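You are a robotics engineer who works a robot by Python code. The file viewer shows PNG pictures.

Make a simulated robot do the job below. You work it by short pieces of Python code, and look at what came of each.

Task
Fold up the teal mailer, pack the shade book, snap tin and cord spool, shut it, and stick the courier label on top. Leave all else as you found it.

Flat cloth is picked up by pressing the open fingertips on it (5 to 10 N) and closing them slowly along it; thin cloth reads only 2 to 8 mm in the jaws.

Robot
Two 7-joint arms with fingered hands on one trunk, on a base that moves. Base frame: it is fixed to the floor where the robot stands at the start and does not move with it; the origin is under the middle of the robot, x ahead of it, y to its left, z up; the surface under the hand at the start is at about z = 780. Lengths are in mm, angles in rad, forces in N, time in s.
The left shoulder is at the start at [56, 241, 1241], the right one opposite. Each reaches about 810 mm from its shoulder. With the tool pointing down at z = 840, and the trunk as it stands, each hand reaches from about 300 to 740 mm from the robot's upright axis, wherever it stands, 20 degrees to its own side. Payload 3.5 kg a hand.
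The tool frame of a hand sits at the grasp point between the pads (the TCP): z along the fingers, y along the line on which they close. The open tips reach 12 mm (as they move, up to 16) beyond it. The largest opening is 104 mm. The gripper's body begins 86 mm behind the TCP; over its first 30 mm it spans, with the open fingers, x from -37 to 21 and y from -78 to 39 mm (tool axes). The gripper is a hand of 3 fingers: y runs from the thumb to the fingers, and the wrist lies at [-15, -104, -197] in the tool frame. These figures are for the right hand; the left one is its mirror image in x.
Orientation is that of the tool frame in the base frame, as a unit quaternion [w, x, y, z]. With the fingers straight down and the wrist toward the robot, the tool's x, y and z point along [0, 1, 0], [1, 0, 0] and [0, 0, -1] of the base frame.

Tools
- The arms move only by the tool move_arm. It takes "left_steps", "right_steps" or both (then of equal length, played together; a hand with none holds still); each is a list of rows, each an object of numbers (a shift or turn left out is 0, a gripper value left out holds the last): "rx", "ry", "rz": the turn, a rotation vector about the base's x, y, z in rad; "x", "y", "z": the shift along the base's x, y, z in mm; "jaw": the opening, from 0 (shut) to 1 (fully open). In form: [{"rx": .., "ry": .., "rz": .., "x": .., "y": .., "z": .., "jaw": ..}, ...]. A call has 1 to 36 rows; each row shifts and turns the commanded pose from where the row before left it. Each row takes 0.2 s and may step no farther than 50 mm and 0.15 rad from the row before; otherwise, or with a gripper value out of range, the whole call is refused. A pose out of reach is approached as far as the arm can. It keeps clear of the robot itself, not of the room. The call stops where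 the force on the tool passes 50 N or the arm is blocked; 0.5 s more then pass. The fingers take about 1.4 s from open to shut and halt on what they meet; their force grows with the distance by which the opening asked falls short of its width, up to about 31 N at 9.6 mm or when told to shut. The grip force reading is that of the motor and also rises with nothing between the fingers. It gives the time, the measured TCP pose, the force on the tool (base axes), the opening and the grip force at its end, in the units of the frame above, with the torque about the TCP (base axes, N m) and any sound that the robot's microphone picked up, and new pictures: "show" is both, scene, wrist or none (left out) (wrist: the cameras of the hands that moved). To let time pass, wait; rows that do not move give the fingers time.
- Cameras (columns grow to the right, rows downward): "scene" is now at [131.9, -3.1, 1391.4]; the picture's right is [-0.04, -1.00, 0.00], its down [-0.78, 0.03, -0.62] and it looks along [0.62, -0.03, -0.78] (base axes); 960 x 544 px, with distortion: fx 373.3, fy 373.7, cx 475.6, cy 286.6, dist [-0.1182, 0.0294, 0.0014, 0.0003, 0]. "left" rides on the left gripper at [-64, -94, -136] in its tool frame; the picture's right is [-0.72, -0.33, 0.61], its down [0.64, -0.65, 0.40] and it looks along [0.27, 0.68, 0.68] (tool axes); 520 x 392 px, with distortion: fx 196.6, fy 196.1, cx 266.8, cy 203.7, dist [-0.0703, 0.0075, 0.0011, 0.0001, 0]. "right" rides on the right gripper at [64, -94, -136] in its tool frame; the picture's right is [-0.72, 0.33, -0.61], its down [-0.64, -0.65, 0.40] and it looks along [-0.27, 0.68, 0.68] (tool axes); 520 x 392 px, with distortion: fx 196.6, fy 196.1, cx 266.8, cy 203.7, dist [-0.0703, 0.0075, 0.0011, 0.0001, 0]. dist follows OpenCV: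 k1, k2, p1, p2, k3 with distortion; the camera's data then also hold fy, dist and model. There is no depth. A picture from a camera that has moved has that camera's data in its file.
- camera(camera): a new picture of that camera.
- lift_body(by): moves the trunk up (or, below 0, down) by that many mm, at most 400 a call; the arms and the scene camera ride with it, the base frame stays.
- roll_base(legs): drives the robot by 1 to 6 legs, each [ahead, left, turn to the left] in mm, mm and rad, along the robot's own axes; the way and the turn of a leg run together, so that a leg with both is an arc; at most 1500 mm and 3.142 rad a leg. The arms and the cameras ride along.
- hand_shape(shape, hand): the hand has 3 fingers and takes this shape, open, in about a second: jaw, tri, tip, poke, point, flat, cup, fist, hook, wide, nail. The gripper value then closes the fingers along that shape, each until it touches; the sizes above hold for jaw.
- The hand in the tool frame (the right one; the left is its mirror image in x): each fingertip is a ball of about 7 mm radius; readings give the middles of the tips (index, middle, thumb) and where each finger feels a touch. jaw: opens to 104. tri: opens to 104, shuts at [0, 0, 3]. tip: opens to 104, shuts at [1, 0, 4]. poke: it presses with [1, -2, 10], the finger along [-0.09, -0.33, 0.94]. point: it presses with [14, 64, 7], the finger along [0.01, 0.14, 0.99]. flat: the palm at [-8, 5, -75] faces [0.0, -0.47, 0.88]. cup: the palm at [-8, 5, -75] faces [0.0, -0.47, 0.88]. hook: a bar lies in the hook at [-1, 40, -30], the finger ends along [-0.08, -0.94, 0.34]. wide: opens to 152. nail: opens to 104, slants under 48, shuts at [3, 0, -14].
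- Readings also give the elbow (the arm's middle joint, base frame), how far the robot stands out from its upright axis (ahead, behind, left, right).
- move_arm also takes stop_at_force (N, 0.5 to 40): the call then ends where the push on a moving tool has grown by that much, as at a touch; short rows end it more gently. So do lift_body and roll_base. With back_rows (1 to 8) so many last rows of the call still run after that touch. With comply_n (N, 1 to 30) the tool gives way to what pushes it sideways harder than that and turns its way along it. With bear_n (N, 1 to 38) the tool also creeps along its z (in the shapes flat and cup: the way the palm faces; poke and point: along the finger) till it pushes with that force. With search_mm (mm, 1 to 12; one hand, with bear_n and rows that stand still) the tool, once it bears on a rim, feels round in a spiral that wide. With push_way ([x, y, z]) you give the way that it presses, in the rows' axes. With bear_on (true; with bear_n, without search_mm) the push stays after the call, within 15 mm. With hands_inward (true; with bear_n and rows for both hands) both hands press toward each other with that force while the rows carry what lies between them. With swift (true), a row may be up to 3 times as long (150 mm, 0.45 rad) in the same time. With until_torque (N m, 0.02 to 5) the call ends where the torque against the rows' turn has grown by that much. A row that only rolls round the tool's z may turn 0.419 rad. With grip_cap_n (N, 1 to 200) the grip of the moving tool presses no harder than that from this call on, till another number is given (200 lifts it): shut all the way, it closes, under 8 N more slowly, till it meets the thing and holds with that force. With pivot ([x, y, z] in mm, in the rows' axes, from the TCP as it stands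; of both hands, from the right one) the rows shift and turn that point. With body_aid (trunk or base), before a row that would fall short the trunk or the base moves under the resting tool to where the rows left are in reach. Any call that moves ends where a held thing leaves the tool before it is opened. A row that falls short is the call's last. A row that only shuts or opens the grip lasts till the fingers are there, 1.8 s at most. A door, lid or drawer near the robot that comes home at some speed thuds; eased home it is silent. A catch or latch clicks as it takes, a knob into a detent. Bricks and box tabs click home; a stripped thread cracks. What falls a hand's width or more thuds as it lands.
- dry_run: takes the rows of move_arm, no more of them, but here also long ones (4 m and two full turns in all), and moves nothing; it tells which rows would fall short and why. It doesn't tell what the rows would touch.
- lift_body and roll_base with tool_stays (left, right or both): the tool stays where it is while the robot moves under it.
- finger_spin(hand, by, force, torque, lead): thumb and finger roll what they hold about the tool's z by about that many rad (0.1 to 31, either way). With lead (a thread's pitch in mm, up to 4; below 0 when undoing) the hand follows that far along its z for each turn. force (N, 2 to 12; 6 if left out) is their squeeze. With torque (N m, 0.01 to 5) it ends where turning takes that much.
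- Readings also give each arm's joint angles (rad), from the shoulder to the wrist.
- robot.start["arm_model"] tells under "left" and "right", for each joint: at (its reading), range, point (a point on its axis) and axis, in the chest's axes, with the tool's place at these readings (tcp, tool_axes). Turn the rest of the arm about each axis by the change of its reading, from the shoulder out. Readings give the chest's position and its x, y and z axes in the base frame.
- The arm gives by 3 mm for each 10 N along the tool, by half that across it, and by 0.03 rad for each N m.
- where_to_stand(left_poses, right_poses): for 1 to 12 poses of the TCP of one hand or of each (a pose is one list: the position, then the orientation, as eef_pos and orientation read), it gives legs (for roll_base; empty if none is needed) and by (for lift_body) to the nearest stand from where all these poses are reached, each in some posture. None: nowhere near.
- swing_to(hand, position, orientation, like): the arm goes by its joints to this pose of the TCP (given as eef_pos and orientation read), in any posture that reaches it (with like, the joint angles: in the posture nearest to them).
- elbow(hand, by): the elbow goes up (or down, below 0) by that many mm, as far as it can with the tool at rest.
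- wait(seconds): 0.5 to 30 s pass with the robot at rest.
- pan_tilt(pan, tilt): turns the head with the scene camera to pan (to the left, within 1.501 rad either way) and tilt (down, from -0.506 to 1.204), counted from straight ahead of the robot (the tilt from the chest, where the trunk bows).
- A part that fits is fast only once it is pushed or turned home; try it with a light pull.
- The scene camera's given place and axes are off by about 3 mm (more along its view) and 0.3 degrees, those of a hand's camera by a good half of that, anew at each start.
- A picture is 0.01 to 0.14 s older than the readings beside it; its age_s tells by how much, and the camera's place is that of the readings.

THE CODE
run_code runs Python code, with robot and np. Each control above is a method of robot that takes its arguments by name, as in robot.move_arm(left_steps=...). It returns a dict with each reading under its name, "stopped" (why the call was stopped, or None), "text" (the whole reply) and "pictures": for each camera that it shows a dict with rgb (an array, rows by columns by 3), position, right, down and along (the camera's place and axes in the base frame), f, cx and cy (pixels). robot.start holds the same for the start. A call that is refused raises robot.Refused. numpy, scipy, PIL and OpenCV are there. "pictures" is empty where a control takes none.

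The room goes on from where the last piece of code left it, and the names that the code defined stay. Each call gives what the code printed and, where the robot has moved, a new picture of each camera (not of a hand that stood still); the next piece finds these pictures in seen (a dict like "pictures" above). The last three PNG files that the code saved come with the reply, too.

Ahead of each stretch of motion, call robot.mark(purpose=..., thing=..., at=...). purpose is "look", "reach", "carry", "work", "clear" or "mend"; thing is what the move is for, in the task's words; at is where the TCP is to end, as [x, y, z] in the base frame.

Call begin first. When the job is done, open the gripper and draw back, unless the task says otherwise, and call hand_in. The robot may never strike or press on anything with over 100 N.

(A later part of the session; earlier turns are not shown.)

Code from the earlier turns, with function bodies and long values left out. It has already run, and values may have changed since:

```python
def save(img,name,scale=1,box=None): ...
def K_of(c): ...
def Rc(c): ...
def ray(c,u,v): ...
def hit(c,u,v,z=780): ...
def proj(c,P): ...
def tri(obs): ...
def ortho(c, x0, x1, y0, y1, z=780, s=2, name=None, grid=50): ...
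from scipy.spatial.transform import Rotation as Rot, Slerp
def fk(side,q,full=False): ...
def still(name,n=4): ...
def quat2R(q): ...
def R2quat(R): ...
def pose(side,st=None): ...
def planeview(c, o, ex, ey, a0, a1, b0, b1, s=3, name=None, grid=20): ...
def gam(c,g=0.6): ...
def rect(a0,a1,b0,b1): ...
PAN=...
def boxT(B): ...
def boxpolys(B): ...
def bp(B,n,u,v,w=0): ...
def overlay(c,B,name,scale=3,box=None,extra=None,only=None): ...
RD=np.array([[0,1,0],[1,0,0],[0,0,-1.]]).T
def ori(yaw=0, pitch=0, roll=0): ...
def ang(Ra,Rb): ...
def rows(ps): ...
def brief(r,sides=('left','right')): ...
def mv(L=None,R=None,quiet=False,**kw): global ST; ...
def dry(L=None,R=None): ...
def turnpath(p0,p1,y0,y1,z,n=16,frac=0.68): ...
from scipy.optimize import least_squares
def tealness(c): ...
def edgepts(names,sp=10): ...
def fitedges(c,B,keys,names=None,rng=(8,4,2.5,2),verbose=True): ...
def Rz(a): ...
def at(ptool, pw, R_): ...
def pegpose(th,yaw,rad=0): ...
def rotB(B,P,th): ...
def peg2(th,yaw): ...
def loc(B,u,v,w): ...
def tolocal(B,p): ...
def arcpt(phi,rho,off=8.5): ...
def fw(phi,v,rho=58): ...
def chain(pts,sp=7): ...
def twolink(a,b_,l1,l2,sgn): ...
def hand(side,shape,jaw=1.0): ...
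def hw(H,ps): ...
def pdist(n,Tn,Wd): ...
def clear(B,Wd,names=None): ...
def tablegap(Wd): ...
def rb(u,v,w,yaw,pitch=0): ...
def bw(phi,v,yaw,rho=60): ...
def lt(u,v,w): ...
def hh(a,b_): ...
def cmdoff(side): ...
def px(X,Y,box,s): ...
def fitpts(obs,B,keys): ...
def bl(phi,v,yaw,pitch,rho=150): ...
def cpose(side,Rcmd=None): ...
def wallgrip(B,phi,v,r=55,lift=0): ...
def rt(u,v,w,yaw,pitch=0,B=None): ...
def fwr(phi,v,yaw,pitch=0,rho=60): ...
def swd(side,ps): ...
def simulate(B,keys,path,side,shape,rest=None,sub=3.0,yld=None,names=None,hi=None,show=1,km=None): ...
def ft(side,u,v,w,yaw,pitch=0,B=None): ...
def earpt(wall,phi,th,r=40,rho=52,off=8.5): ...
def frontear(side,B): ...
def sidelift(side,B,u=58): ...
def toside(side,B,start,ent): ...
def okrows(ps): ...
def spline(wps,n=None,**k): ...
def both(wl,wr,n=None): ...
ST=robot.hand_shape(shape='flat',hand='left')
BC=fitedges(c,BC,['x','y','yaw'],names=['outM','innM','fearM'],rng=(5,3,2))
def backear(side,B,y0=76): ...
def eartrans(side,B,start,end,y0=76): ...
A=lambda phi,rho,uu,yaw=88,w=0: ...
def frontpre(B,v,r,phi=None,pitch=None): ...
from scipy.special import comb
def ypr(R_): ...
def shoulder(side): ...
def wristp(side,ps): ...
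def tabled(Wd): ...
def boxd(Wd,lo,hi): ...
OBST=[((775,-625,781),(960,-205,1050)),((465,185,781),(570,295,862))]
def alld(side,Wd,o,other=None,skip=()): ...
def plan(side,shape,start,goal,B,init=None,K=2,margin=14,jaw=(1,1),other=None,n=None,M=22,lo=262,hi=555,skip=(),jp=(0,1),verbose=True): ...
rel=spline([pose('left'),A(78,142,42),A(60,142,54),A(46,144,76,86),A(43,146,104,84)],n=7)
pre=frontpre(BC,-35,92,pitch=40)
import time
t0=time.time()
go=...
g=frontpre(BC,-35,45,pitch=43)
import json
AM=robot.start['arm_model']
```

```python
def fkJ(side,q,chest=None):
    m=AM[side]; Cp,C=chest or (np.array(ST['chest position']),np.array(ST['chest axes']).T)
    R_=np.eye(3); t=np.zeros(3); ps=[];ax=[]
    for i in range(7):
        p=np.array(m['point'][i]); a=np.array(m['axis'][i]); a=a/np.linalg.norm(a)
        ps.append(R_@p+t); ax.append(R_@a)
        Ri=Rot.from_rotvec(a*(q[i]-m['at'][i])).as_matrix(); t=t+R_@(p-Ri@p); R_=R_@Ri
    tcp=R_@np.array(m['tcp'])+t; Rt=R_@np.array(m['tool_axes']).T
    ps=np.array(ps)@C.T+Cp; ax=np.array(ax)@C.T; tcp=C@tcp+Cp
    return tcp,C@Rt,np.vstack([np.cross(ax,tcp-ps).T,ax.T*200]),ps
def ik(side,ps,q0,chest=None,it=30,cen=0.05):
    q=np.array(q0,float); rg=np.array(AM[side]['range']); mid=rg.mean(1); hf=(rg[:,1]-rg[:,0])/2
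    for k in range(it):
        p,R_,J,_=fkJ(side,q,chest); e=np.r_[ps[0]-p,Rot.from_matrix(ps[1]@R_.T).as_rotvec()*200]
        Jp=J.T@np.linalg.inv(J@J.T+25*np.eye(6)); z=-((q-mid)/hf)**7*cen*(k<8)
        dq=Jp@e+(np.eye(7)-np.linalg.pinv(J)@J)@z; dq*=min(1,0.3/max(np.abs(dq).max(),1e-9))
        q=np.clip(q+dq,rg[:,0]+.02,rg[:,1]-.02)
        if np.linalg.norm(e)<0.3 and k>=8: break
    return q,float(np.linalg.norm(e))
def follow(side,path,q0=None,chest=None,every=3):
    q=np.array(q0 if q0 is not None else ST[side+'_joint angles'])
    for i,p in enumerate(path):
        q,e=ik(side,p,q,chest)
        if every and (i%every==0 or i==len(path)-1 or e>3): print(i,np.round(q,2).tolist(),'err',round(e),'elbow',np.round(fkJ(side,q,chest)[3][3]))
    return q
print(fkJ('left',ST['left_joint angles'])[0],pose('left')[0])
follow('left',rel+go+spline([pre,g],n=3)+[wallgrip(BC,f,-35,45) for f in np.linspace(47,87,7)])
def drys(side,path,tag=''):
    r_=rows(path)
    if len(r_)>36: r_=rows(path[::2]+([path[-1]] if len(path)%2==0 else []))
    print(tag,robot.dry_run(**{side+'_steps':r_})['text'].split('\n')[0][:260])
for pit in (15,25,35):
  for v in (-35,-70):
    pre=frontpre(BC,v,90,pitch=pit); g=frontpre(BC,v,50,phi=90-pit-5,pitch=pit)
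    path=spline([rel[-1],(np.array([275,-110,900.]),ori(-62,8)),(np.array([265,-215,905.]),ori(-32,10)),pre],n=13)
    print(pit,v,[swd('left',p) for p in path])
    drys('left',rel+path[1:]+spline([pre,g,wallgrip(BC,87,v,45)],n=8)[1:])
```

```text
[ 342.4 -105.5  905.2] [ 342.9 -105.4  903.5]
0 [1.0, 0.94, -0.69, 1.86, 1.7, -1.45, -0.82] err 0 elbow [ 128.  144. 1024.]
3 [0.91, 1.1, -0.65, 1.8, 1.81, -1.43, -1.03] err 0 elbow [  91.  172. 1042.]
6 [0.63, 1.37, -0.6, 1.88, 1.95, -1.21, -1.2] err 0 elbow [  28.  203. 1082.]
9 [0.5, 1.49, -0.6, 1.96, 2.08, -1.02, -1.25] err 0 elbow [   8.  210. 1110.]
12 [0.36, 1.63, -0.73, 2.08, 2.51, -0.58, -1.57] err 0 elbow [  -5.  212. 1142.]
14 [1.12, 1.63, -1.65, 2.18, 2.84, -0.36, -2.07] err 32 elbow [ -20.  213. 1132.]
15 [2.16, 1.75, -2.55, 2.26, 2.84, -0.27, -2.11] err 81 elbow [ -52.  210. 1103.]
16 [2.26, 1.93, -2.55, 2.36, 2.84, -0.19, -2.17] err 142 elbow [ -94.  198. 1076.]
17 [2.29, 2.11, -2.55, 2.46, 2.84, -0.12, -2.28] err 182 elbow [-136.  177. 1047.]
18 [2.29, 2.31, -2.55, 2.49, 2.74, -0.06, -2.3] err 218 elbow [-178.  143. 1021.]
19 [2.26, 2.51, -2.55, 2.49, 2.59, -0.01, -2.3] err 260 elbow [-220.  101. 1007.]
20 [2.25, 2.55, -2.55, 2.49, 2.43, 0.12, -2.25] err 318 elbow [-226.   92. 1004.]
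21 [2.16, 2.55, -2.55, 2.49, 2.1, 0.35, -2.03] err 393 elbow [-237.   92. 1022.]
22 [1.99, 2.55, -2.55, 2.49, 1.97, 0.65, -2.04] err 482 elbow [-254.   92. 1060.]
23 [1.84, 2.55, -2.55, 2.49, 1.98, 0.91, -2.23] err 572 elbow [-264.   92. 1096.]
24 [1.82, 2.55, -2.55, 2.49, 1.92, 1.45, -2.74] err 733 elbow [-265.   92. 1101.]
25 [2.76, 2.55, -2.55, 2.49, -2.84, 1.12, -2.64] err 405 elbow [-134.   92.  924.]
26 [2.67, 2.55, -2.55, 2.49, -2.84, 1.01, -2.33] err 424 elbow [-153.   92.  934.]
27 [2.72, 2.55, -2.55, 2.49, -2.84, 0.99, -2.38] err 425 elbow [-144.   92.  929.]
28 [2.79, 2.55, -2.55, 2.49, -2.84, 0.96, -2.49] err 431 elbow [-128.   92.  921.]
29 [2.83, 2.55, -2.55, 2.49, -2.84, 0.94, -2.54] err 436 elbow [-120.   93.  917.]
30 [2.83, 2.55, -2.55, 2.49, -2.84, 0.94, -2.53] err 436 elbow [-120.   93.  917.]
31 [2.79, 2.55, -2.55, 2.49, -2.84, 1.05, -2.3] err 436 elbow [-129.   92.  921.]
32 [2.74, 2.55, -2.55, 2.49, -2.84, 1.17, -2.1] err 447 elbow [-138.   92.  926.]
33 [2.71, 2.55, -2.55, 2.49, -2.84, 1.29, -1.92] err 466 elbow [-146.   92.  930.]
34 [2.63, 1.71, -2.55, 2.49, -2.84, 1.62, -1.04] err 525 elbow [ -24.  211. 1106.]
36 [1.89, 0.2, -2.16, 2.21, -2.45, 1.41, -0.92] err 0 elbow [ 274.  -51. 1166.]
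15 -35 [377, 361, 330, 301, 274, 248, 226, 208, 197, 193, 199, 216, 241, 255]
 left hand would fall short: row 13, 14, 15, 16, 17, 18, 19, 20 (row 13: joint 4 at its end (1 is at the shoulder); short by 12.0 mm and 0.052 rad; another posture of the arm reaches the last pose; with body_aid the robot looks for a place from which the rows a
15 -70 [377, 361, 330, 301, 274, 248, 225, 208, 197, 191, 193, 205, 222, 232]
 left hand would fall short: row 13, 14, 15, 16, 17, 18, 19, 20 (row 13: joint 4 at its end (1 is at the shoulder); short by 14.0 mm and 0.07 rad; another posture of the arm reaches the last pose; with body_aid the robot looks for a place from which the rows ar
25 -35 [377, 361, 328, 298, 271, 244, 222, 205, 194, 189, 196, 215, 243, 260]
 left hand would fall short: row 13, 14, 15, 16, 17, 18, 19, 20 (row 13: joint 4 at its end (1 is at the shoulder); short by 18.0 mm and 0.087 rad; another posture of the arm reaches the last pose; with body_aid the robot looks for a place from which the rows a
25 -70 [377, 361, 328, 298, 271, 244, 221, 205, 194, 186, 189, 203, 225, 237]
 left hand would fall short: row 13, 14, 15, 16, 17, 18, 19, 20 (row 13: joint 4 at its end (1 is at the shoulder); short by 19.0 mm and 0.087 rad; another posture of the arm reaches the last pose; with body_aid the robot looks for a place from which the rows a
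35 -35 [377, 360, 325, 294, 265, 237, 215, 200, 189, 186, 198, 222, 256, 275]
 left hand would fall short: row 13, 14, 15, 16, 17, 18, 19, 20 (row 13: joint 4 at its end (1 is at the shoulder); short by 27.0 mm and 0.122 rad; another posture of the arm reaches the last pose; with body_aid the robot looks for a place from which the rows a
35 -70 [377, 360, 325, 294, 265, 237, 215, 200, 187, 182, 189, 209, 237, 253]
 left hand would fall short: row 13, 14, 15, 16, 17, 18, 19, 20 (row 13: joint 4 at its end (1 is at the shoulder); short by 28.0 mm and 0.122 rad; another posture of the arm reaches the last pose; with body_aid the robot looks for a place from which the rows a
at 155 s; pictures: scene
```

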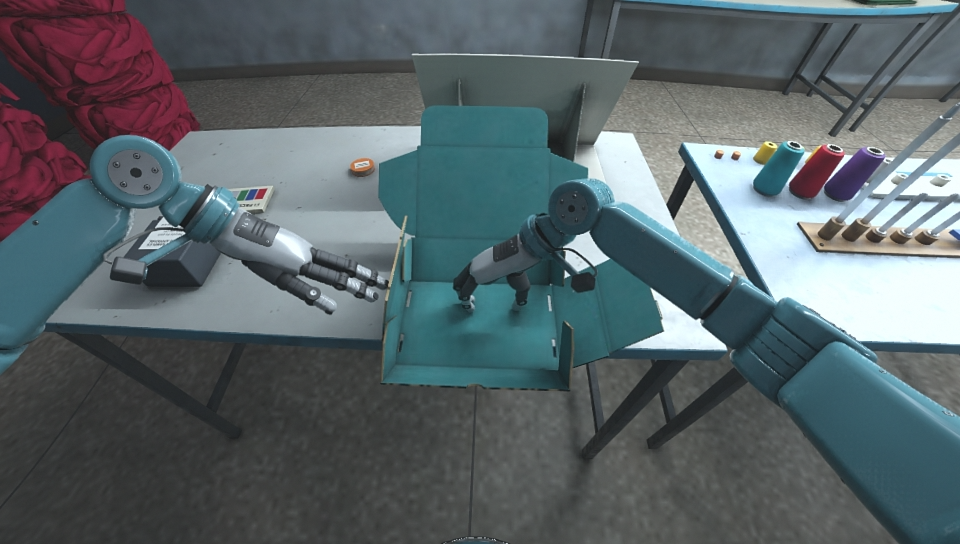

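```python
for pit,v in ((25,-15),(35,-15),(25,0)):
    pre=frontpre(BC,v,90,pitch=pit); g=frontpre(BC,v,52,phi=90-pit-8,pitch=pit)
    path=spline([rel[-1],(np.array([268,-90,895.]),ori(-82,0)),(np.array([272,-220,905.]),ori(-64,0)),(np.array([262,-305,880.]),ori(-28,8)),pre],n=13)
    print(pit,v,[swd('left',p) for p in path])
    full=rel+path[1:]+spline([pre,g,wallgrip(BC,87,v,45)],n=8)[1:]
    drys('left',full)
    follow('left',full,every=4)
```

```text
25 -15 [377, 363, 337, 318, 296, 280, 271, 260, 251, 245, 242, 241, 239, 241, 250, 265, 274]
 left hand would fall short: row 19, 20, 21, 22, 23 (row 19: the arm would meet the robot's body; short by 3.0 mm and 0.052 rad; another posture of the arm reaches the last pose; with body_aid the robot looks for a place from which the rows are in reach)
0 [1.0, 0.94, -0.69, 1.86, 1.7, -1.45, -0.82] err 0 elbow [ 128.  144. 1024.]
4 [0.85, 1.17, -0.64, 1.78, 1.85, -1.4, -1.11] err 0 elbow [  74.  181. 1048.]
8 [0.59, 1.43, -0.58, 2.0, 1.96, -1.13, -1.12] err 0 elbow [  18.  207. 1097.]
12 [0.9, 0.99, -0.75, 2.34, 1.37, -1.26, -0.12] err 0 elbow [ 109.  152. 1017.]
16 [0.95, 0.6, -1.02, 2.48, 0.64, -1.53, 0.69] err 0 elbow [167.  61. 961.]
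20 [0.82, 0.38, -1.36, 2.49, -0.12, -1.84, 1.1] err 0 elbow [153.  -3. 911.]
24 [0.54, 0.27, -1.41, 2.33, -0.69, -1.82, 1.13] err 0 elbow [ 83. -35. 863.]
28 [0.53, 0.19, -1.11, 2.22, -0.39, -1.77, 0.96] err 0 elbow [ 87. -58. 861.]
31 [0.54, 0.09, -0.94, 2.16, -0.22, -1.86, 0.83] err 0 elbow [ 96. -85. 862.]
35 -15 [377, 362, 336, 315, 292, 277, 268, 256, 248, 243, 242, 238, 236, 242, 256, 276, 288]
 left hand would fall short: row 19, 20, 21, 22, 23 (row 19: the arm would meet the robot's body; short by 8.0 mm and 0.14 rad; another posture of the arm reaches the last pose; with body_aid the robot looks for a place from which the rows are in reach)
0 [1.0, 0.94, -0.69, 1.86, 1.7, -1.45, -0.82] err 0 elbow [ 128.  144. 1024.]
4 [0.85, 1.17, -0.64, 1.78, 1.85, -1.4, -1.11] err 0 elbow [  74.  181. 1048.]
8 [0.59, 1.43, -0.58, 2.0, 1.96, -1.13, -1.12] err 0 elbow [  18.  207. 1097.]
12 [0.92, 0.95, -0.77, 2.35, 1.32, -1.28, -0.05] err 0 elbow [ 117.  145. 1012.]
16 [0.94, 0.56, -1.06, 2.48, 0.55, -1.58, 0.76] err 0 elbow [168.  50. 954.]
19 [0.83, 0.42, -1.33, 2.49, -0.08, -1.78, 1.06] err 6 elbow [153.   8. 915.]
20 [0.76, 0.39, -1.43, 2.49, -0.34, -1.81, 1.11] err 0 elbow [136.  -2. 899.]
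24 [0.48, 0.32, -1.48, 2.25, -0.93, -1.69, 1.22] err 0 elbow [ 62. -23. 858.]
28 [0.49, 0.21, -1.13, 2.22, -0.48, -1.71, 0.98] err 0 elbow [ 76. -53. 857.]
31 [0.52, 0.08, -0.93, 2.16, -0.24, -1.86, 0.81] err 0 elbow [ 91. -89. 860.]
25 0 [377, 363, 337, 318, 296, 280, 271, 260, 250, 244, 241, 241, 241, 247, 259, 276, 285]
 left hand would fall short: row 19, 20, 21, 22, 23 (row 19: the arm would meet the robot's body; short by 5.0 mm and 0.052 rad; another posture of the arm reaches the last pose; with body_aid the robot looks for a place from which the rows are in reach)
0 [1.0, 0.94, -0.69, 1.86, 1.7, -1.45, -0.82] err 0 elbow [ 128.  144. 1024.]
4 [0.85, 1.17, -0.64, 1.78, 1.85, -1.4, -1.11] err 0 elbow [  74.  181. 1048.]
8 [0.59, 1.43, -0.58, 2.0, 1.96, -1.13, -1.12] err 0 elbow [  18.  207. 1097.]
12 [0.9, 0.99, -0.75, 2.34, 1.37, -1.26, -0.12] err 0 elbow [ 109.  152. 1017.]
16 [0.95, 0.62, -1.02, 2.48, 0.65, -1.52, 0.68] err 0 elbow [165.  65. 962.]
20 [0.83, 0.35, -1.36, 2.47, -0.13, -1.85, 1.1] err 0 elbow [155. -13. 909.]
24 [0.54, 0.22, -1.42, 2.28, -0.7, -1.83, 1.13] err 0 elbow [ 85. -51. 860.]
28 [0.52, 0.13, -1.11, 2.18, -0.42, -1.77, 0.95] err 0 elbow [ 85. -75. 858.]
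31 [0.53, 0.03, -0.95, 2.12, -0.27, -1.86, 0.81] err 0 elbow [  92. -103.  861.]
at 155 s; pictures: scene
```

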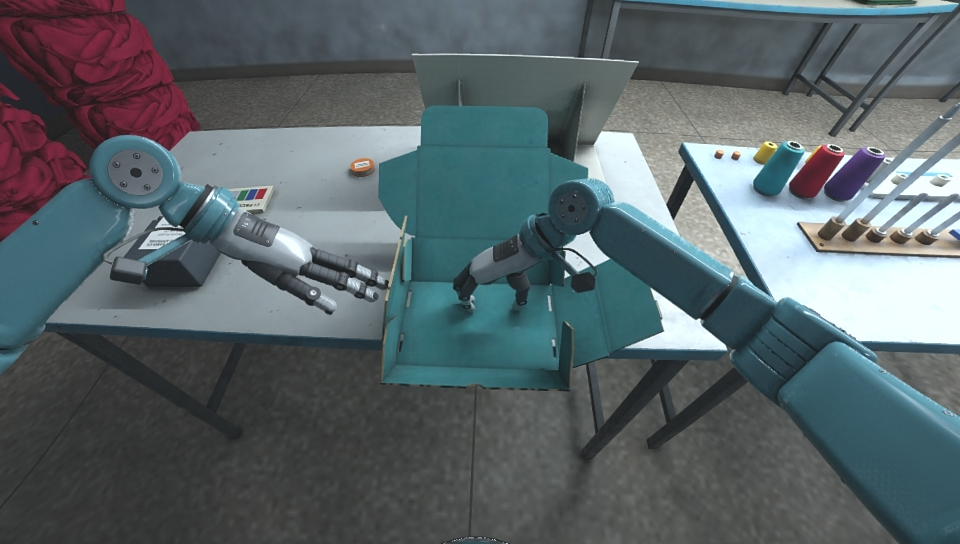

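```python
def fg(phi,r,pitch,v,jaw=None,dy=0,n=0):
    f=np.radians(phi); return (loc(BC,82+r*np.cos(f)-n*np.sin(f),v,r*np.sin(f)+n*np.cos(f)),ori(BC['yaw']-180+dy,pitch),jaw)
for pit,v in ((12,-15),(18,-15),(18,-35),(22,-35),(18,5)):
    pre=fg(46,86,pit,v,dy=-6,n=6); g=fg(47,60,pit+2,v)
    path=spline([rel[-1],(np.array([270,-90,895.]),ori(-82,0)),(np.array([278,-220,905.]),ori(-64,0)),(np.array([272,-300,882.]),ori(-30,5)),pre[:2]],n=13)
    full=rel+path[1:]+spline([pre,g,fg(65,50,15,v),fg(87,42,3,v)],n=8)[1:]
    print(pit,v,min(swd('left',p) for p in full))
    drys('left',full)
```

```text
12 -15 252
 left hand would fall short: row 20, 21, 22 (row 20: the arm would meet the robot's body; short by 6.0 mm and 0.052 rad; another posture of the arm reaches the last pose; with body_aid the robot looks for a place from which the rows are in reach)
18 -15 248
 left hand would fall short: row 21, 22 (row 21: the arm would meet the robot's body; short by 12.0 mm and 0.122 rad; another posture of the arm reaches the last pose; with body_aid the robot looks for a place from which the rows are in reach)
18 -35 242
 left hand would fall short: row 21, 22, 24 (row 21: the arm would meet the robot's body; short by 10.0 mm and 0.105 rad; another posture of the arm reaches the last pose; with body_aid the robot looks for a place from which the rows are in reach)
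22 -35 240
 left hand would fall short: row 20, 21, 22 (row 20: the arm would meet the robot's body; short by 4.0 mm and 0.052 rad; another posture of the arm reaches the last pose; with body_aid the robot looks for a place from which the rows are in reach)
18 5 251
 left hand would fall short: row 21, 22 (row 21: the arm would meet the robot's body; short by 15.0 mm and 0.122 rad; another posture of the arm reaches the last pose; with body_aid the robot looks for a place from which the rows are in reach)
at 155 s; pictures: scene
```

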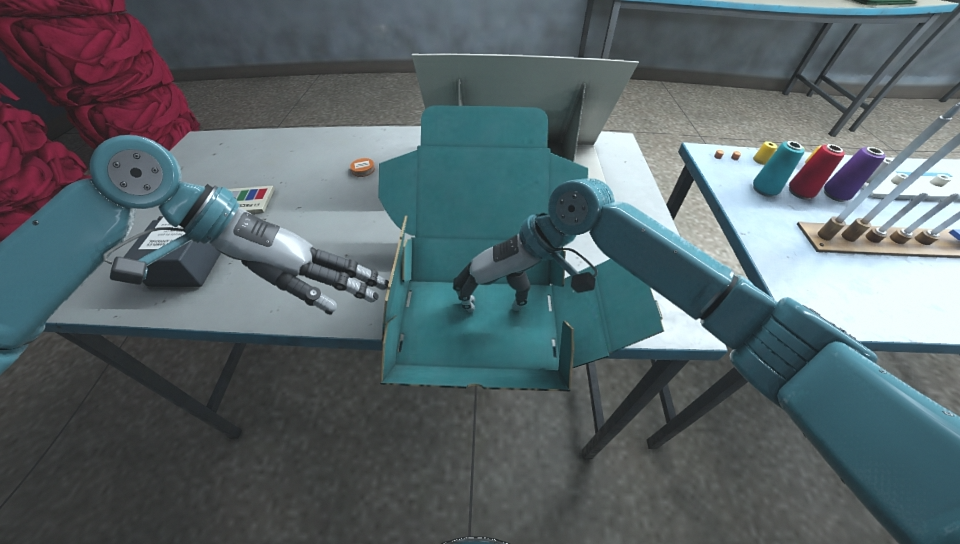

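```python
def chk(side,shape,path,B,other=None,skip=()):
    o=boxT(B) if B else None; nm=([k for k in PAN if k not in skip] if B else [])+['table']+['obst']*len(OBST)+['hand']; out=[]
    for p in path:
        d=alld(side,hw(hand(side,shape,p[2] if len(p)>2 and p[2] is not None else 1),p),o,other,skip); out.append(f"{nm[d.argmin()]}:{d.min():.0f}/{swd(side,p)}")
    print(' '.join(out))
cands={}
for k,(w1,w2,w3,v) in enumerate([((235,-90,835,-80,8),(225,-230,825,-62,26),(226,-295,832,-32,40),-25),
                      ((235,-90,825,-78,4),(222,-230,812,-55,18),(222,-295,822,-25,34),-25),
                      ((240,-90,845,-82,0),(228,-240,830,-70,18),(226,-305,832,-40,38),-15)]):
    pre=fg(45,92,43,v,jaw=0.25); g=fg(45,48,44,v)
    W_=[(rel[-1][0],rel[-1][1],1.0)]+[(np.array(w[:3],float),ori(*w[3:]),j) for w,j in zip((w1,w2,w3),(0.6,0.3,0.25))]+[pre]
    path=spline(W_,n=14); cands[k]=path
    full=rel+path[1:]+spline([pre,g],n=2)[1:]+spline([g,fg(65,45,25,v),fg(87,42,3,v)],n=6)[1:]
    print(k,len(full)); chk('left','jaw',path,BC)
    drys('left',full)
    follow('left',full,every=5)
```

```text
0 31
innM:38/377 innM:33/361 innM:45/332 innM:56/310 fearM:32/287 front:4/269 front:5/259 front:4/250 front:3/243 front:2/243 front:3/249 front:5/255 front:5/263 front:8/274 front:13/289 front:16/297
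 left hand would fall short: row 18, 19, 20, 21, 22 (row 18: the arm would meet the robot's body; short by 5.0 mm and 0.122 rad; another posture of the arm reaches the last pose; with body_aid the robot looks for a place from which the rows are in reach)
0 [1.0, 0.94, -0.69, 1.86, 1.7, -1.45, -0.82] err 0 elbow [ 128.  144. 1024.]
5 [0.74, 1.26, -0.62, 1.8, 1.89, -1.32, -1.17] err 0 elbow [  51.  192. 1060.]
10 [0.45, 1.42, -0.67, 2.22, 1.85, -0.79, -0.97] err 0 elbow [  12.  206. 1086.]
15 [-0.08, 0.77, -0.6, 2.48, 0.3, -0.57, 0.12] err 0 elbow [-62. 108. 913.]
20 [-0.67, -0.17, -0.56, 2.36, -0.61, -0.25, 0.09] err 0 elbow [-233. -155.  929.]
21 [-0.8, -0.38, -0.56, 2.3, -0.78, -0.09, 0.11] err 4 elbow [-240. -217.  967.]
22 [-0.87, -0.38, -0.56, 2.28, -0.8, 0.01, 0.06] err 40 elbow [-252. -217.  983.]
23 [-0.78, -0.38, -0.49, 2.21, -0.75, 0.01, 0.04] err 42 elbow [-237. -215.  963.]
24 [-0.7, -0.38, -0.43, 2.14, -0.66, 0.03, -0.02] err 44 elbow [-222. -214.  945.]
25 [-0.64, -0.38, -0.5, 2.18, -0.99, -0.17, 0.33] err 28 elbow [-210. -215.  935.]
30 [0.12, -0.31, -0.6, 2.18, -0.58, -1.6, 0.25] err 0 elbow [ -18. -196.  856.]
1 30
innM:38/377 innM:32/359 innM:42/327 outM:50/302 fearM:18/275 front:2/254 front:2/243 front:3/235 front:5/233 front:6/237 front:6/246 front:5/257 front:2/272 front:9/288 front:16/297
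 left hand would fall short: row 15, 16, 17, 18, 19 (row 15: joint 4 at its end (1 is at the shoulder); short by 20.0 mm and 0.14 rad; another posture of the arm reaches the last pose; with body_aid the robot looks for a place from which the rows are in reach)
0 [1.0, 0.94, -0.69, 1.86, 1.7, -1.45, -0.82] err 0 elbow [ 128.  144. 1024.]
5 [0.74, 1.26, -0.62, 1.8, 1.89, -1.32, -1.17] err 0 elbow [  51.  192. 1060.]
10 [0.47, 1.39, -0.69, 2.25, 1.67, -0.8, -0.79] err 0 elbow [  16.  203. 1076.]
14 [0.11, 0.86, -0.72, 2.49, 0.29, -0.79, 0.3] err 10 elbow [-21. 127. 929.]
15 [-0.02, 0.7, -0.71, 2.49, 0.02, -0.82, 0.35] err 15 elbow [-55.  90. 898.]
16 [-0.15, 0.54, -0.72, 2.49, -0.23, -0.8, 0.38] err 7 elbow [-94.  48. 879.]
20 [-0.6, -0.13, -0.69, 2.31, -1.31, -0.43, 0.77] err 0 elbow [-220. -147.  914.]
25 [-0.33, -0.17, -0.69, 2.24, -0.99, -0.79, 0.54] err 0 elbow [-150. -160.  873.]
29 [0.14, -0.28, -0.61, 2.18, -0.57, -1.62, 0.27] err 0 elbow [ -14. -190.  854.]
2 34
innM:38/377 innM:32/361 innM:41/330 innM:52/306 fearM:33/288 front:3/274 front:3/266 front:4/262 front:3/251 front:2/245 front:2/243 front:2/246 front:3/252 front:4/254 front:4/260 front:6/269 front:9/281 front:13/296 front:16/304
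 left hand would fall short: row 20, 21, 22, 23, 24, 25 (row 20: the arm would meet the robot's body; short by 2.0 mm and 0.105 rad; another posture of the arm reaches the last pose; with body_aid the robot looks for a place from which the rows are in reach)
0 [1.0, 0.94, -0.69, 1.86, 1.7, -1.45, -0.82] err 0 elbow [ 128.  144. 1024.]
5 [0.74, 1.26, -0.62, 1.8, 1.89, -1.32, -1.17] err 0 elbow [  51.  192. 1060.]
10 [0.58, 1.34, -0.66, 2.24, 1.69, -1.01, -0.78] err 0 elbow [  27.  200. 1070.]
15 [0.3, 0.91, -0.75, 2.45, 0.73, -0.72, -0.02] err 0 elbow [ 18. 136. 943.]
20 [-0.35, 0.31, -0.62, 2.44, -0.24, -0.51, 0.15] err 0 elbow [-155.  -13.  877.]
24 [-0.81, -0.38, -0.58, 2.28, -0.98, -0.07, 0.26] err 14 elbow [-242. -217.  971.]
25 [-0.9, -0.38, -0.57, 2.25, -0.85, 0.04, 0.08] err 52 elbow [-255. -217.  989.]
26 [-0.8, -0.38, -0.51, 2.19, -0.7, 0.04, -0.04] err 52 elbow [-240. -216.  967.]
27 [-0.71, -0.38, -0.45, 2.12, -0.55, 0.05, -0.16] err 52 elbow [-224. -214.  947.]
28 [-0.68, -0.38, -0.49, 2.16, -0.84, -0.11, 0.12] err 50 elbow [-219. -215.  943.]
30 [-0.3, -0.34, -0.66, 2.24, -0.86, -0.92, 0.28] err 0 elbow [-136. -206.  883.]
33 [0.13, -0.32, -0.62, 2.16, -0.6, -1.6, 0.27] err 0 elbow [ -16. -199.  858.]
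at 155 s; pictures: scene
```

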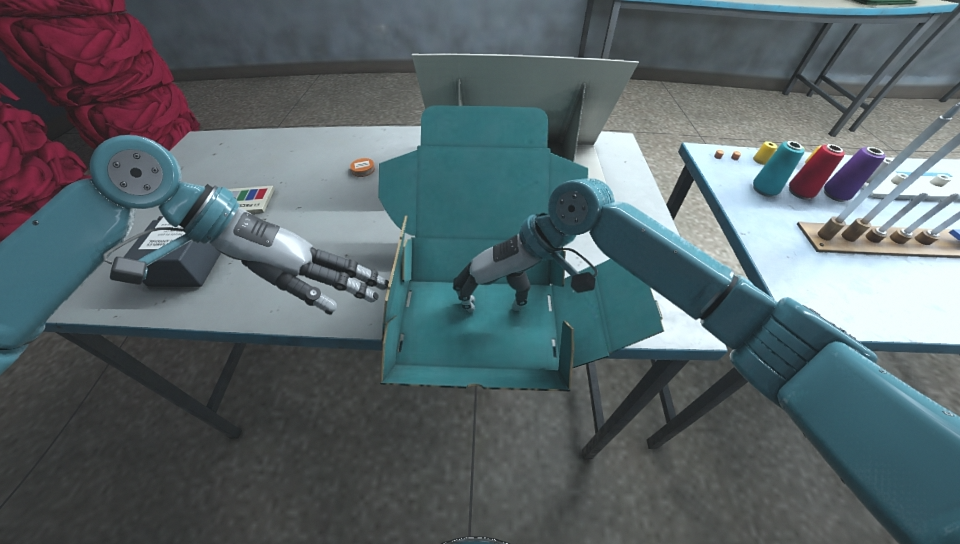

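```python
def fu(u,v,w,pitch=0,jaw=None,dy=0,B=None):
    B=B or BC; return (loc(B,u,v,w),ori(B['yaw']-180+dy,pitch),jaw)
v=-15
pre=fu(128,v,74,1,0.22,dy=-3); g=fu(129,v,48,2,0.22)
path=spline([(rel[-1][0],rel[-1][1],1.0),(np.array([274,-90,893.]),ori(-80,0),0.6),(np.array([282,-215,905.]),ori(-58,0),0.3),(np.array([274,-298,888.]),ori(-22,0),0.22),pre,g],n=16)
push=spline([g,fu(112,v,46,2),fu(92,v,45,2),fu(76,v,44,2)],n=6)
chk('left','jaw',path,BC,other=hw(hand('right','jaw',0.6),pose('right')))
drys('left',rel+path[1:]+push[1:])
Bs,_=simulate(BC,['front'],[(p[0],p[1],0.22) for p in push],'left','jaw',names=['front'])
```

```text
innM:38/377 innM:27/365 innM:22/342 innM:26/324 innM:42/304 fearM:27/286 fearM:22/275 fearM:33/267 fearM:42/261 fearM:53/258 front:52/258 front:47/260 front:42/265 front:36/270 front:25/277 front:9/286 front:3/295
 every row is in reach
1 {'front': 46} [('front', 26)] table 74 swd 298
2 {'front': 56} [('front', 27)] table 65 swd 306
3 {'front': 65} [('front', 28)] table 57 swd 313
4 {'front': 73} [('front', 28)] table 49 swd 320
5 {'front': 81} [('front', 28)] table 43 swd 328
6 {'front': 86} [('front', 28)] table 40 swd 332
at 155 s; pictures: scene
```

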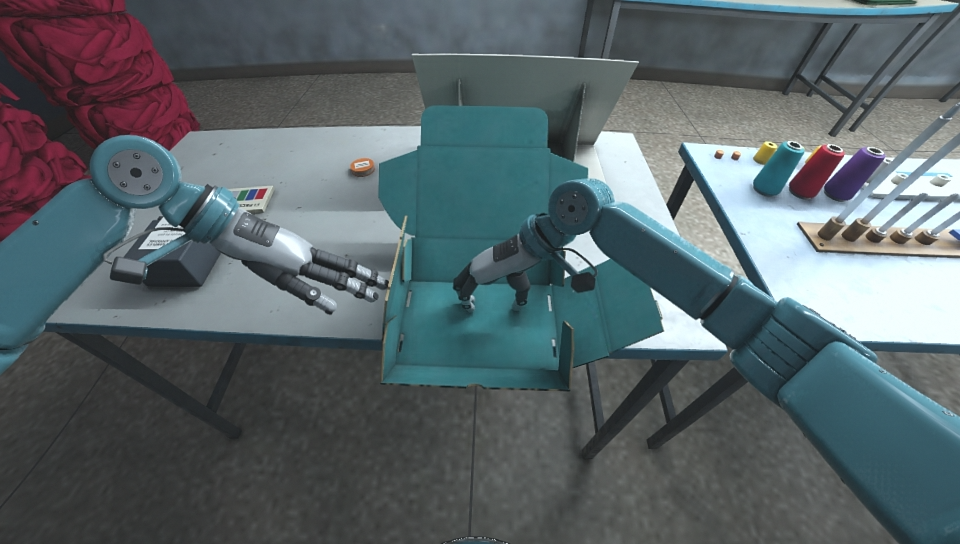

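```python
v=-24
robot.mark(purpose='clear',thing='teal mailer left side wall',at=[float(x) for x in rel[-1][0]])
r=mv(L=rows(rel),quiet=True); print(r['stopped'],r['left_ft_force'])
pre=fu(128,v,72,1,0.22,dy=-2)
robot.mark(purpose='reach',thing='teal mailer front wall',at=[float(x) for x in pre[0]])
ST=robot.hand_shape(shape='jaw',hand='left')
p0=pose('left')
path=spline([(p0[0],p0[1],1.0),(np.array([274,-90,895.]),ori(-80,0),0.6),(np.array([282,-212,905.]),ori(-58,0),0.3),(np.array([274,-292,888.]),ori(-22,0),0.22),pre],n=15)
drys('left',path)
r=mv(L=rows(path))
c=still('scene'); B1=fitedges(c,BC,['x','y','yaw','front','back','outM'])
overlay(c,B1,'s.png',scale=3,box=(280,170,680,470))
cl=still('left'); overlay(cl,B1,'l.png',scale=2)
```

```text
None [-0.3, -0.3, -0.4]
 every row is in reach
t 161.5 stopped: None
left [ 263.9 -302.5  854.9] z-axis [0.02, 0.0, -1.0] y-axis [1.0, -0.06, 0.02] F [0.6, -0.3, -0.6] M [-0.01, 0.01, 0.0] w 23.4 g 0.1 q [1.09, 0.32, -1.4, 2.35, 0.33, -2.01, 1.51] elbow [211.8, -19.5, 959.3]
right [ 420.4 -358.7  795.3] z-axis [0.01, 0.0, -1.0] y-axis [0.03, 1.0, 0.0] F [0.0, -0.1, 21.1] M [0.1, -0.04, 0.06] w 60.9 g 0.6 q [1.13, 0.35, -1.05, 1.35, 1.38, -1.19, -0.79] elbow [223.4, -651.9, 979.1]
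  >> right_still pressing with: 20
  >> right_touch: [[9.5, 39.4, 12.3], [-7.8, 36.6, 11.7], [4.5, -42.9, 11.9]]
  >> left joints allow a turn about the tool's z of: [4.712, 0.0]
fit {'x': 390.3, 'y': -331.8, 'yaw': 178.3, 'front': 45.3, 'back': 42.8, 'outM': 42.0} n 79 of 204 med 0.29
at 161 s; pictures: scene, left, s.png, l.png
```

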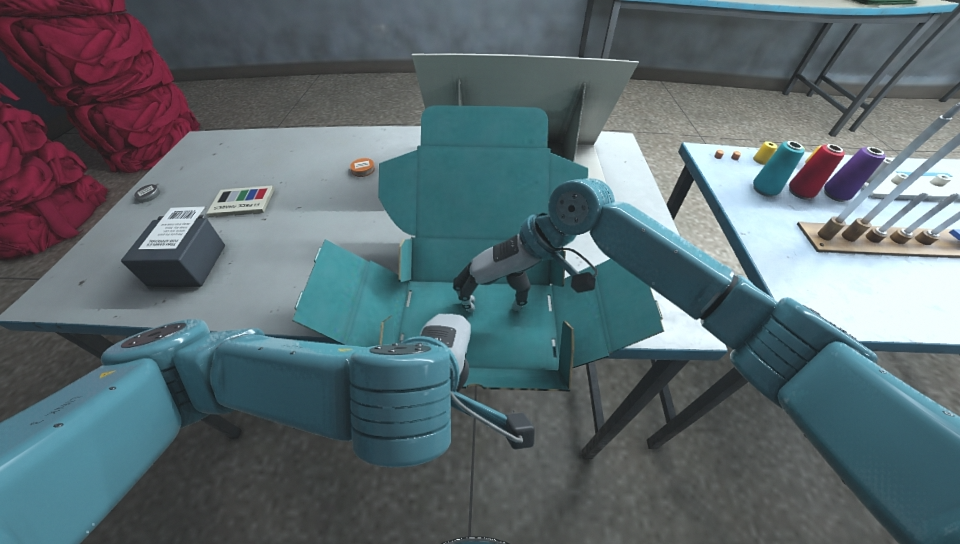

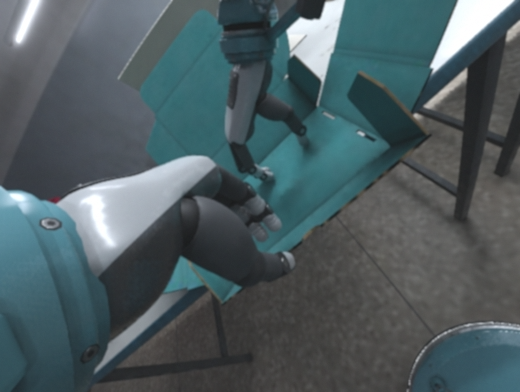

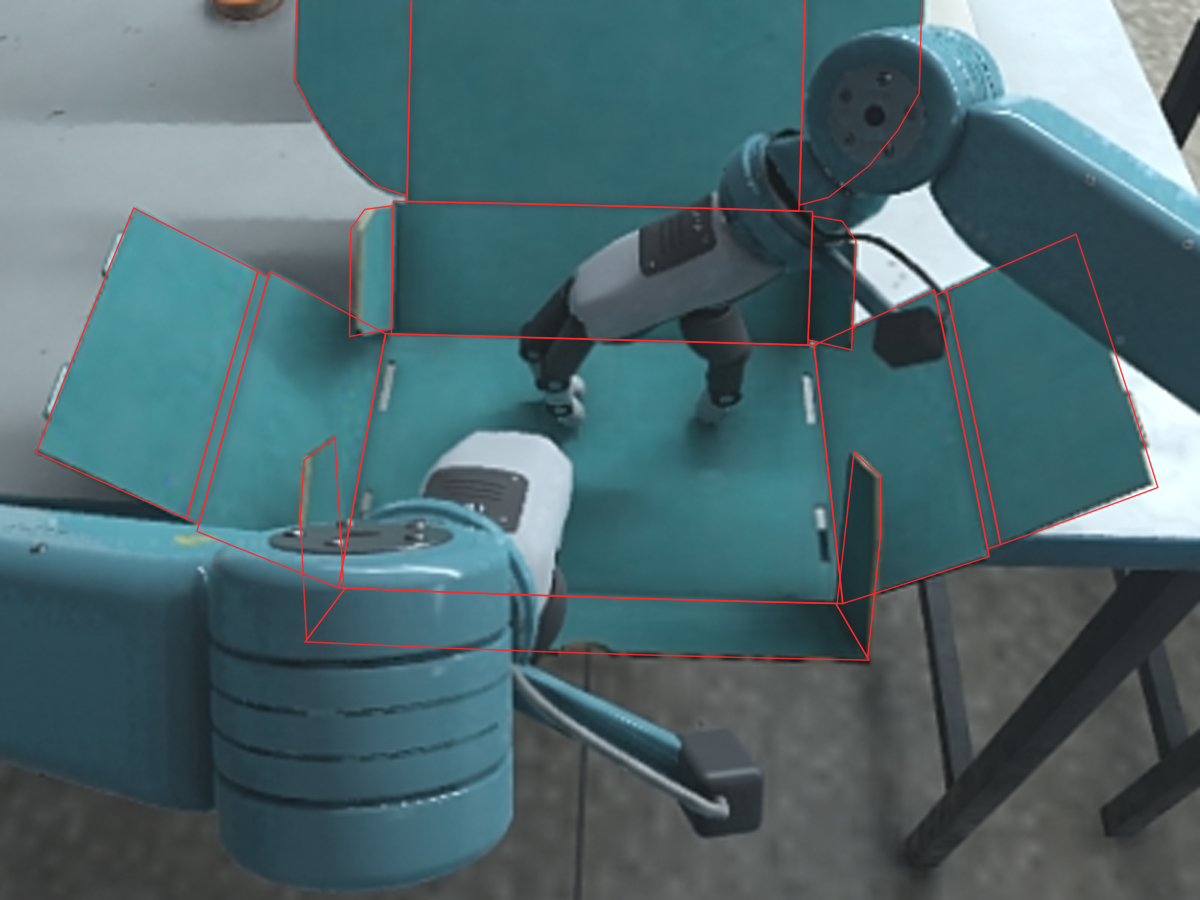

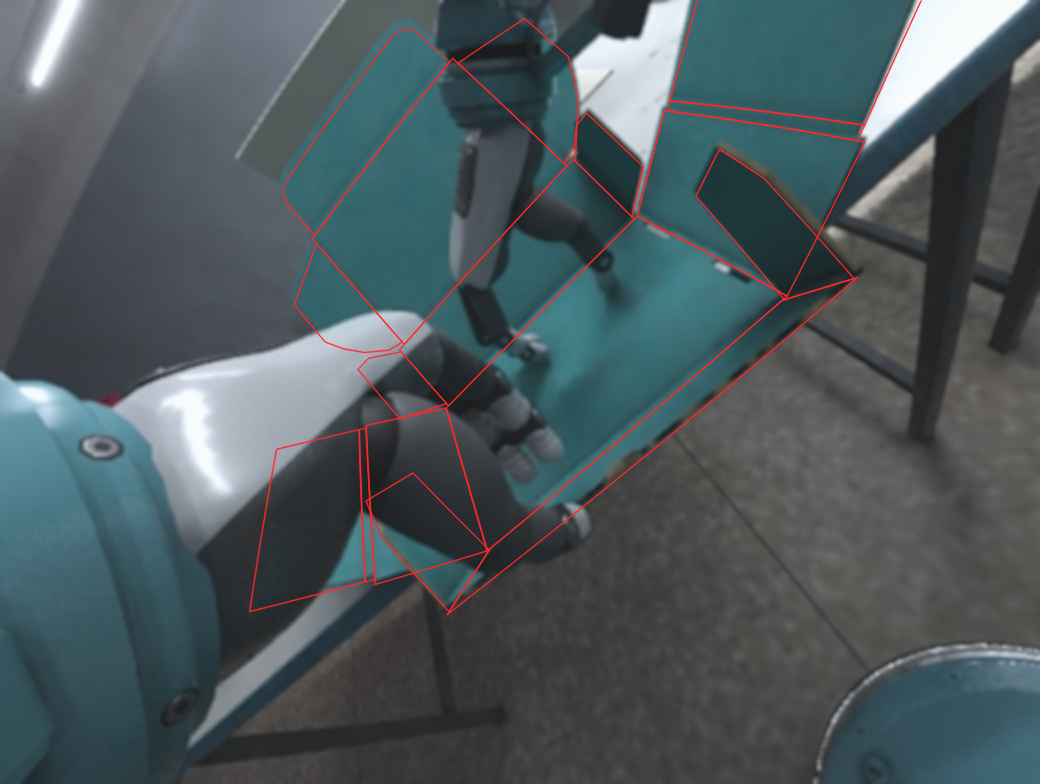

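```python
BC.update(x=390.7,front=45)
push=spline([pose('left'),fu(129,v,56,2),fu(127,v,47.5,2),fu(112,v,45,2),fu(94,v,43,2),fu(80,v,41,2)],n=9)
robot.mark(purpose='work',thing='teal mailer front wall',at=[float(x) for x in fu(84.5,v,41)[0]])
r=mv(L=rows(push)); print(r['left_fingertips'])
cl_=[push[-1],fu(82.5,v,41,2,0.1),fu(84.5,v,41,2,0.0)]
r=mv(L=rows(cl_)+[dict(jaw=0.0)]); print(r['left_fingertips'])
c=still('scene'); B1=dict(BC); B1['front']=86; B1=fitedges(c,B1,['x','y','yaw','front','back'])
overlay(c,B1,'s.png',scale=3,box=(280,170,680,470))
cl=still('left'); overlay(cl,B1,'l.png',scale=2)
```

```text
t 163.6 stopped: None
left [ 311.3 -306.2  824.5] z-axis [0.03, -0.0, -1.0] y-axis [1.0, -0.03, 0.03] F [-1.1, 0.8, 0.2] M [0.02, -0.01, -0.02] w 23.3 g 0.0 q [1.09, 0.35, -1.42, 2.17, 0.3, -1.82, 1.48] elbow [209.1, -12.9, 960.0]
right [ 420.4 -358.7  795.3] z-axis [0.01, 0.0, -1.0] y-axis [0.03, 1.0, 0.0] F [0.3, 0.9, 20.5] M [0.14, -0.01, 0.07] w 60.9 g 0.7 q [1.13, 0.35, -1.05, 1.35, 1.38, -1.19, -0.79] elbow [223.4, -651.9, 979.1]
  >> left_touch: [-, -, [-0.2, -14.5, 1.2]]
  >> right_still pressing with: 20
  >> right_touch: [[10.5, 38.8, 11.3], [-8.1, 37.7, 12.3], [4.3, -43.9, 11.5]]
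  >> left joints allow a turn about the tool's z of: [4.538, -1.222]
[[-6.3, 18.1, 3.9], [10.8, 18.2, 3.8], [0.1, -19.4, 3.3]]
t 164.7 stopped: None
left [ 306.7 -305.   824.4] z-axis [0.03, -0.01, -1.0] y-axis [1.0, -0.03, 0.03] F [-0.9, 0.6, -0.2] M [-0.02, 0.0, 0.0] w 12.3 g 0.0 q [1.09, 0.35, -1.42, 2.18, 0.29, -1.83, 1.48] elbow [210.3, -9.3, 960.2]
right [ 420.4 -358.6  795.3] z-axis [0.01, 0.0, -1.0] y-axis [0.03, 1.0, 0.0] F [-0.6, 0.1, 20.3] M [0.12, -0.01, 0.06] w 60.9 g 0.7 q [1.13, 0.35, -1.05, 1.35, 1.38, -1.19, -0.79] elbow [223.4, -651.9, 979.1]
  >> left_touch: [-, -, [-0.7, -22.5, -29.0]]
  >> right_still pressing with: 20
  >> right_touch: [[9.4, 39.0, 11.9], [-8.3, 37.0, 12.0], [4.6, -43.3, 12.5]]
  >> left joints allow a turn about the tool's z of: [4.538, -1.222]
[[-5.1, 7.0, 3.8], [11.0, 8.5, 3.9], [0.1, -21.4, 3.6]]
fit {'x': 391.2, 'y': -331.8, 'yaw': 178.4, 'front': 86.3, 'back': 42.4} n 73 of 204 med 0.27
at 165 s; pictures: scene, left, s.png, l.png
```

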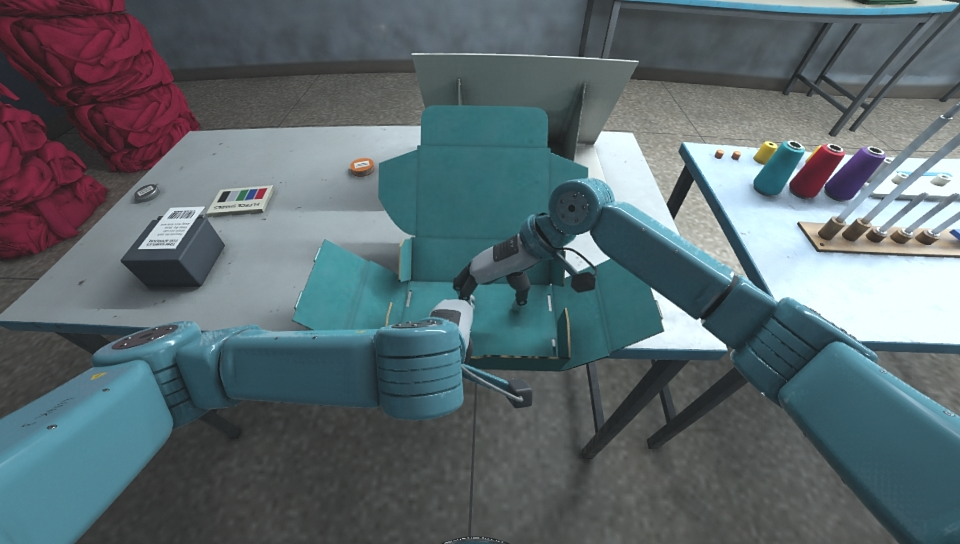

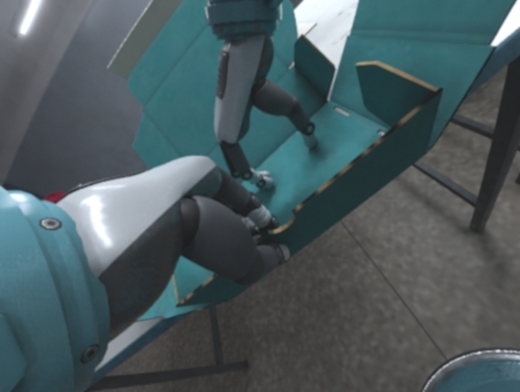

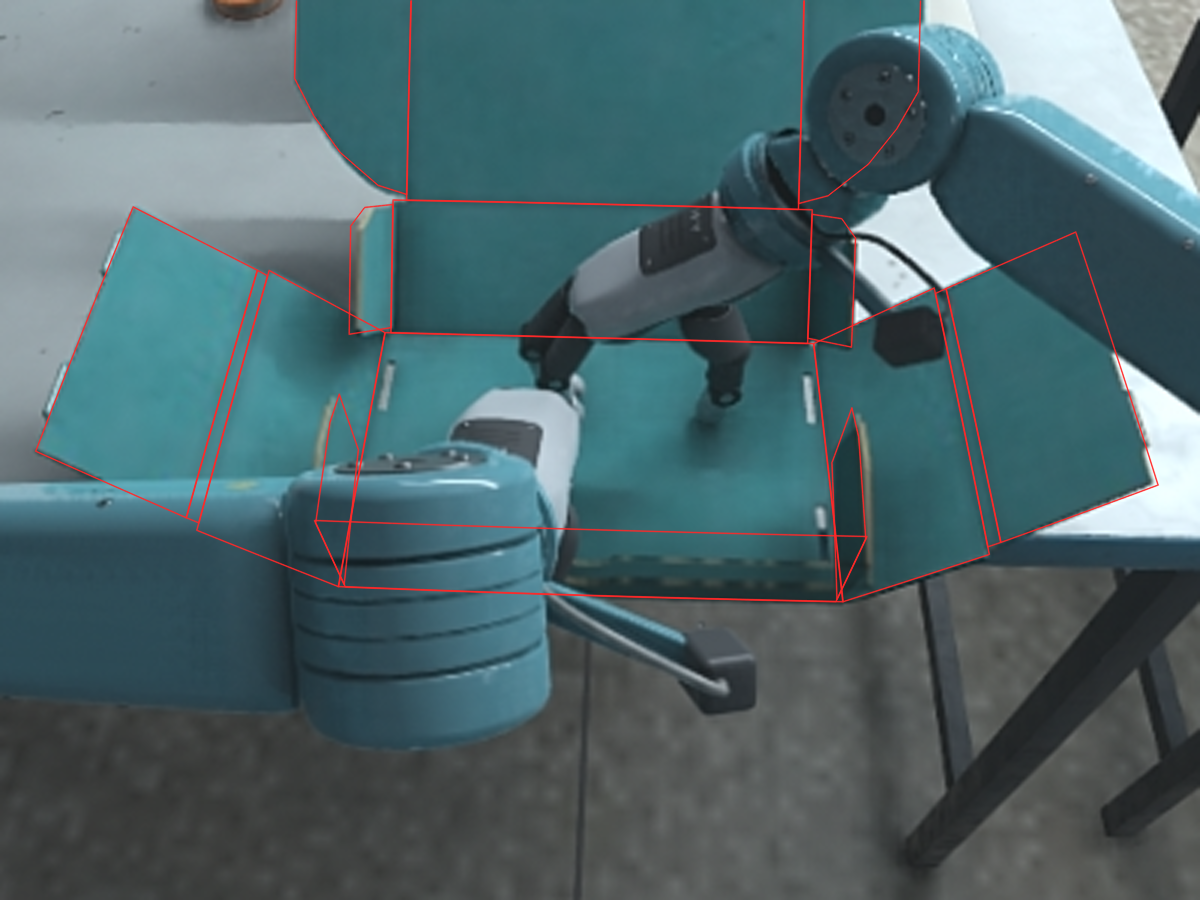

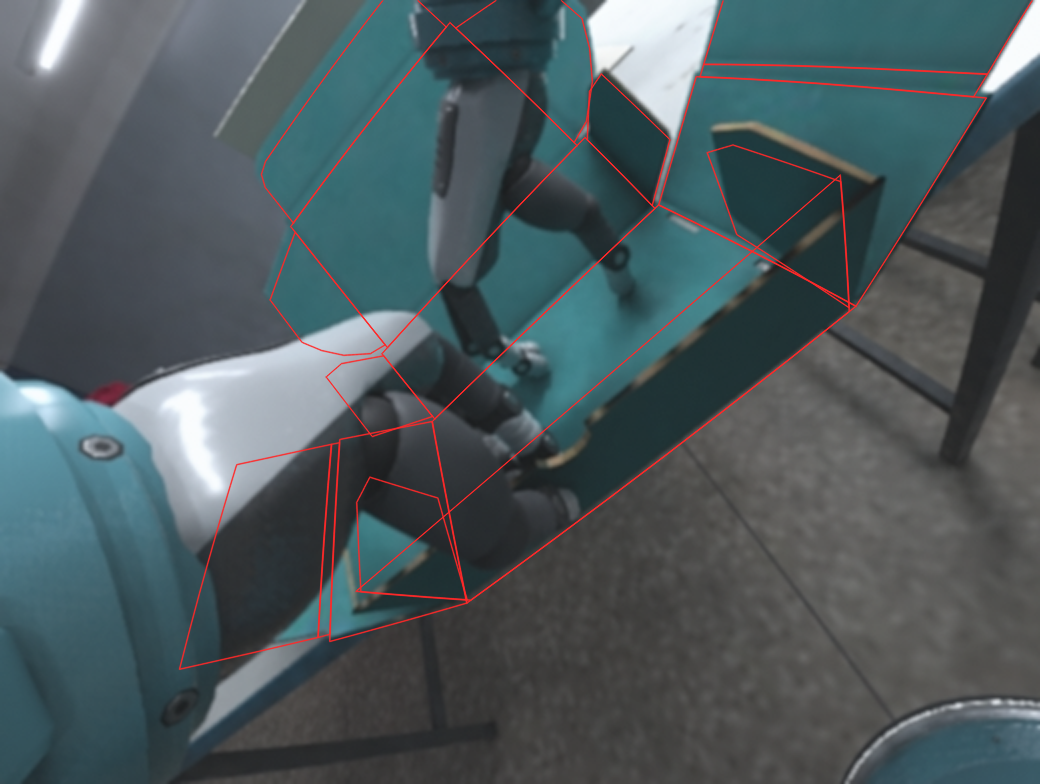

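```python
r=robot.camera(camera='left'); print(r['text'][:1500])
cl=still('left'); B1=fitedges(cl,dict(BC,front=72),['front'],names=['front','fearP']); overlay(cl,B1,'l.png',scale=2)
c=still('scene'); overlay(c,B1,'s.png',scale=3,box=(280,170,680,470))
```

```text
taken
fit {'front': 74.0} n 5 of 36 med 0.62
at 165 s; pictures: l.png, s.png
```

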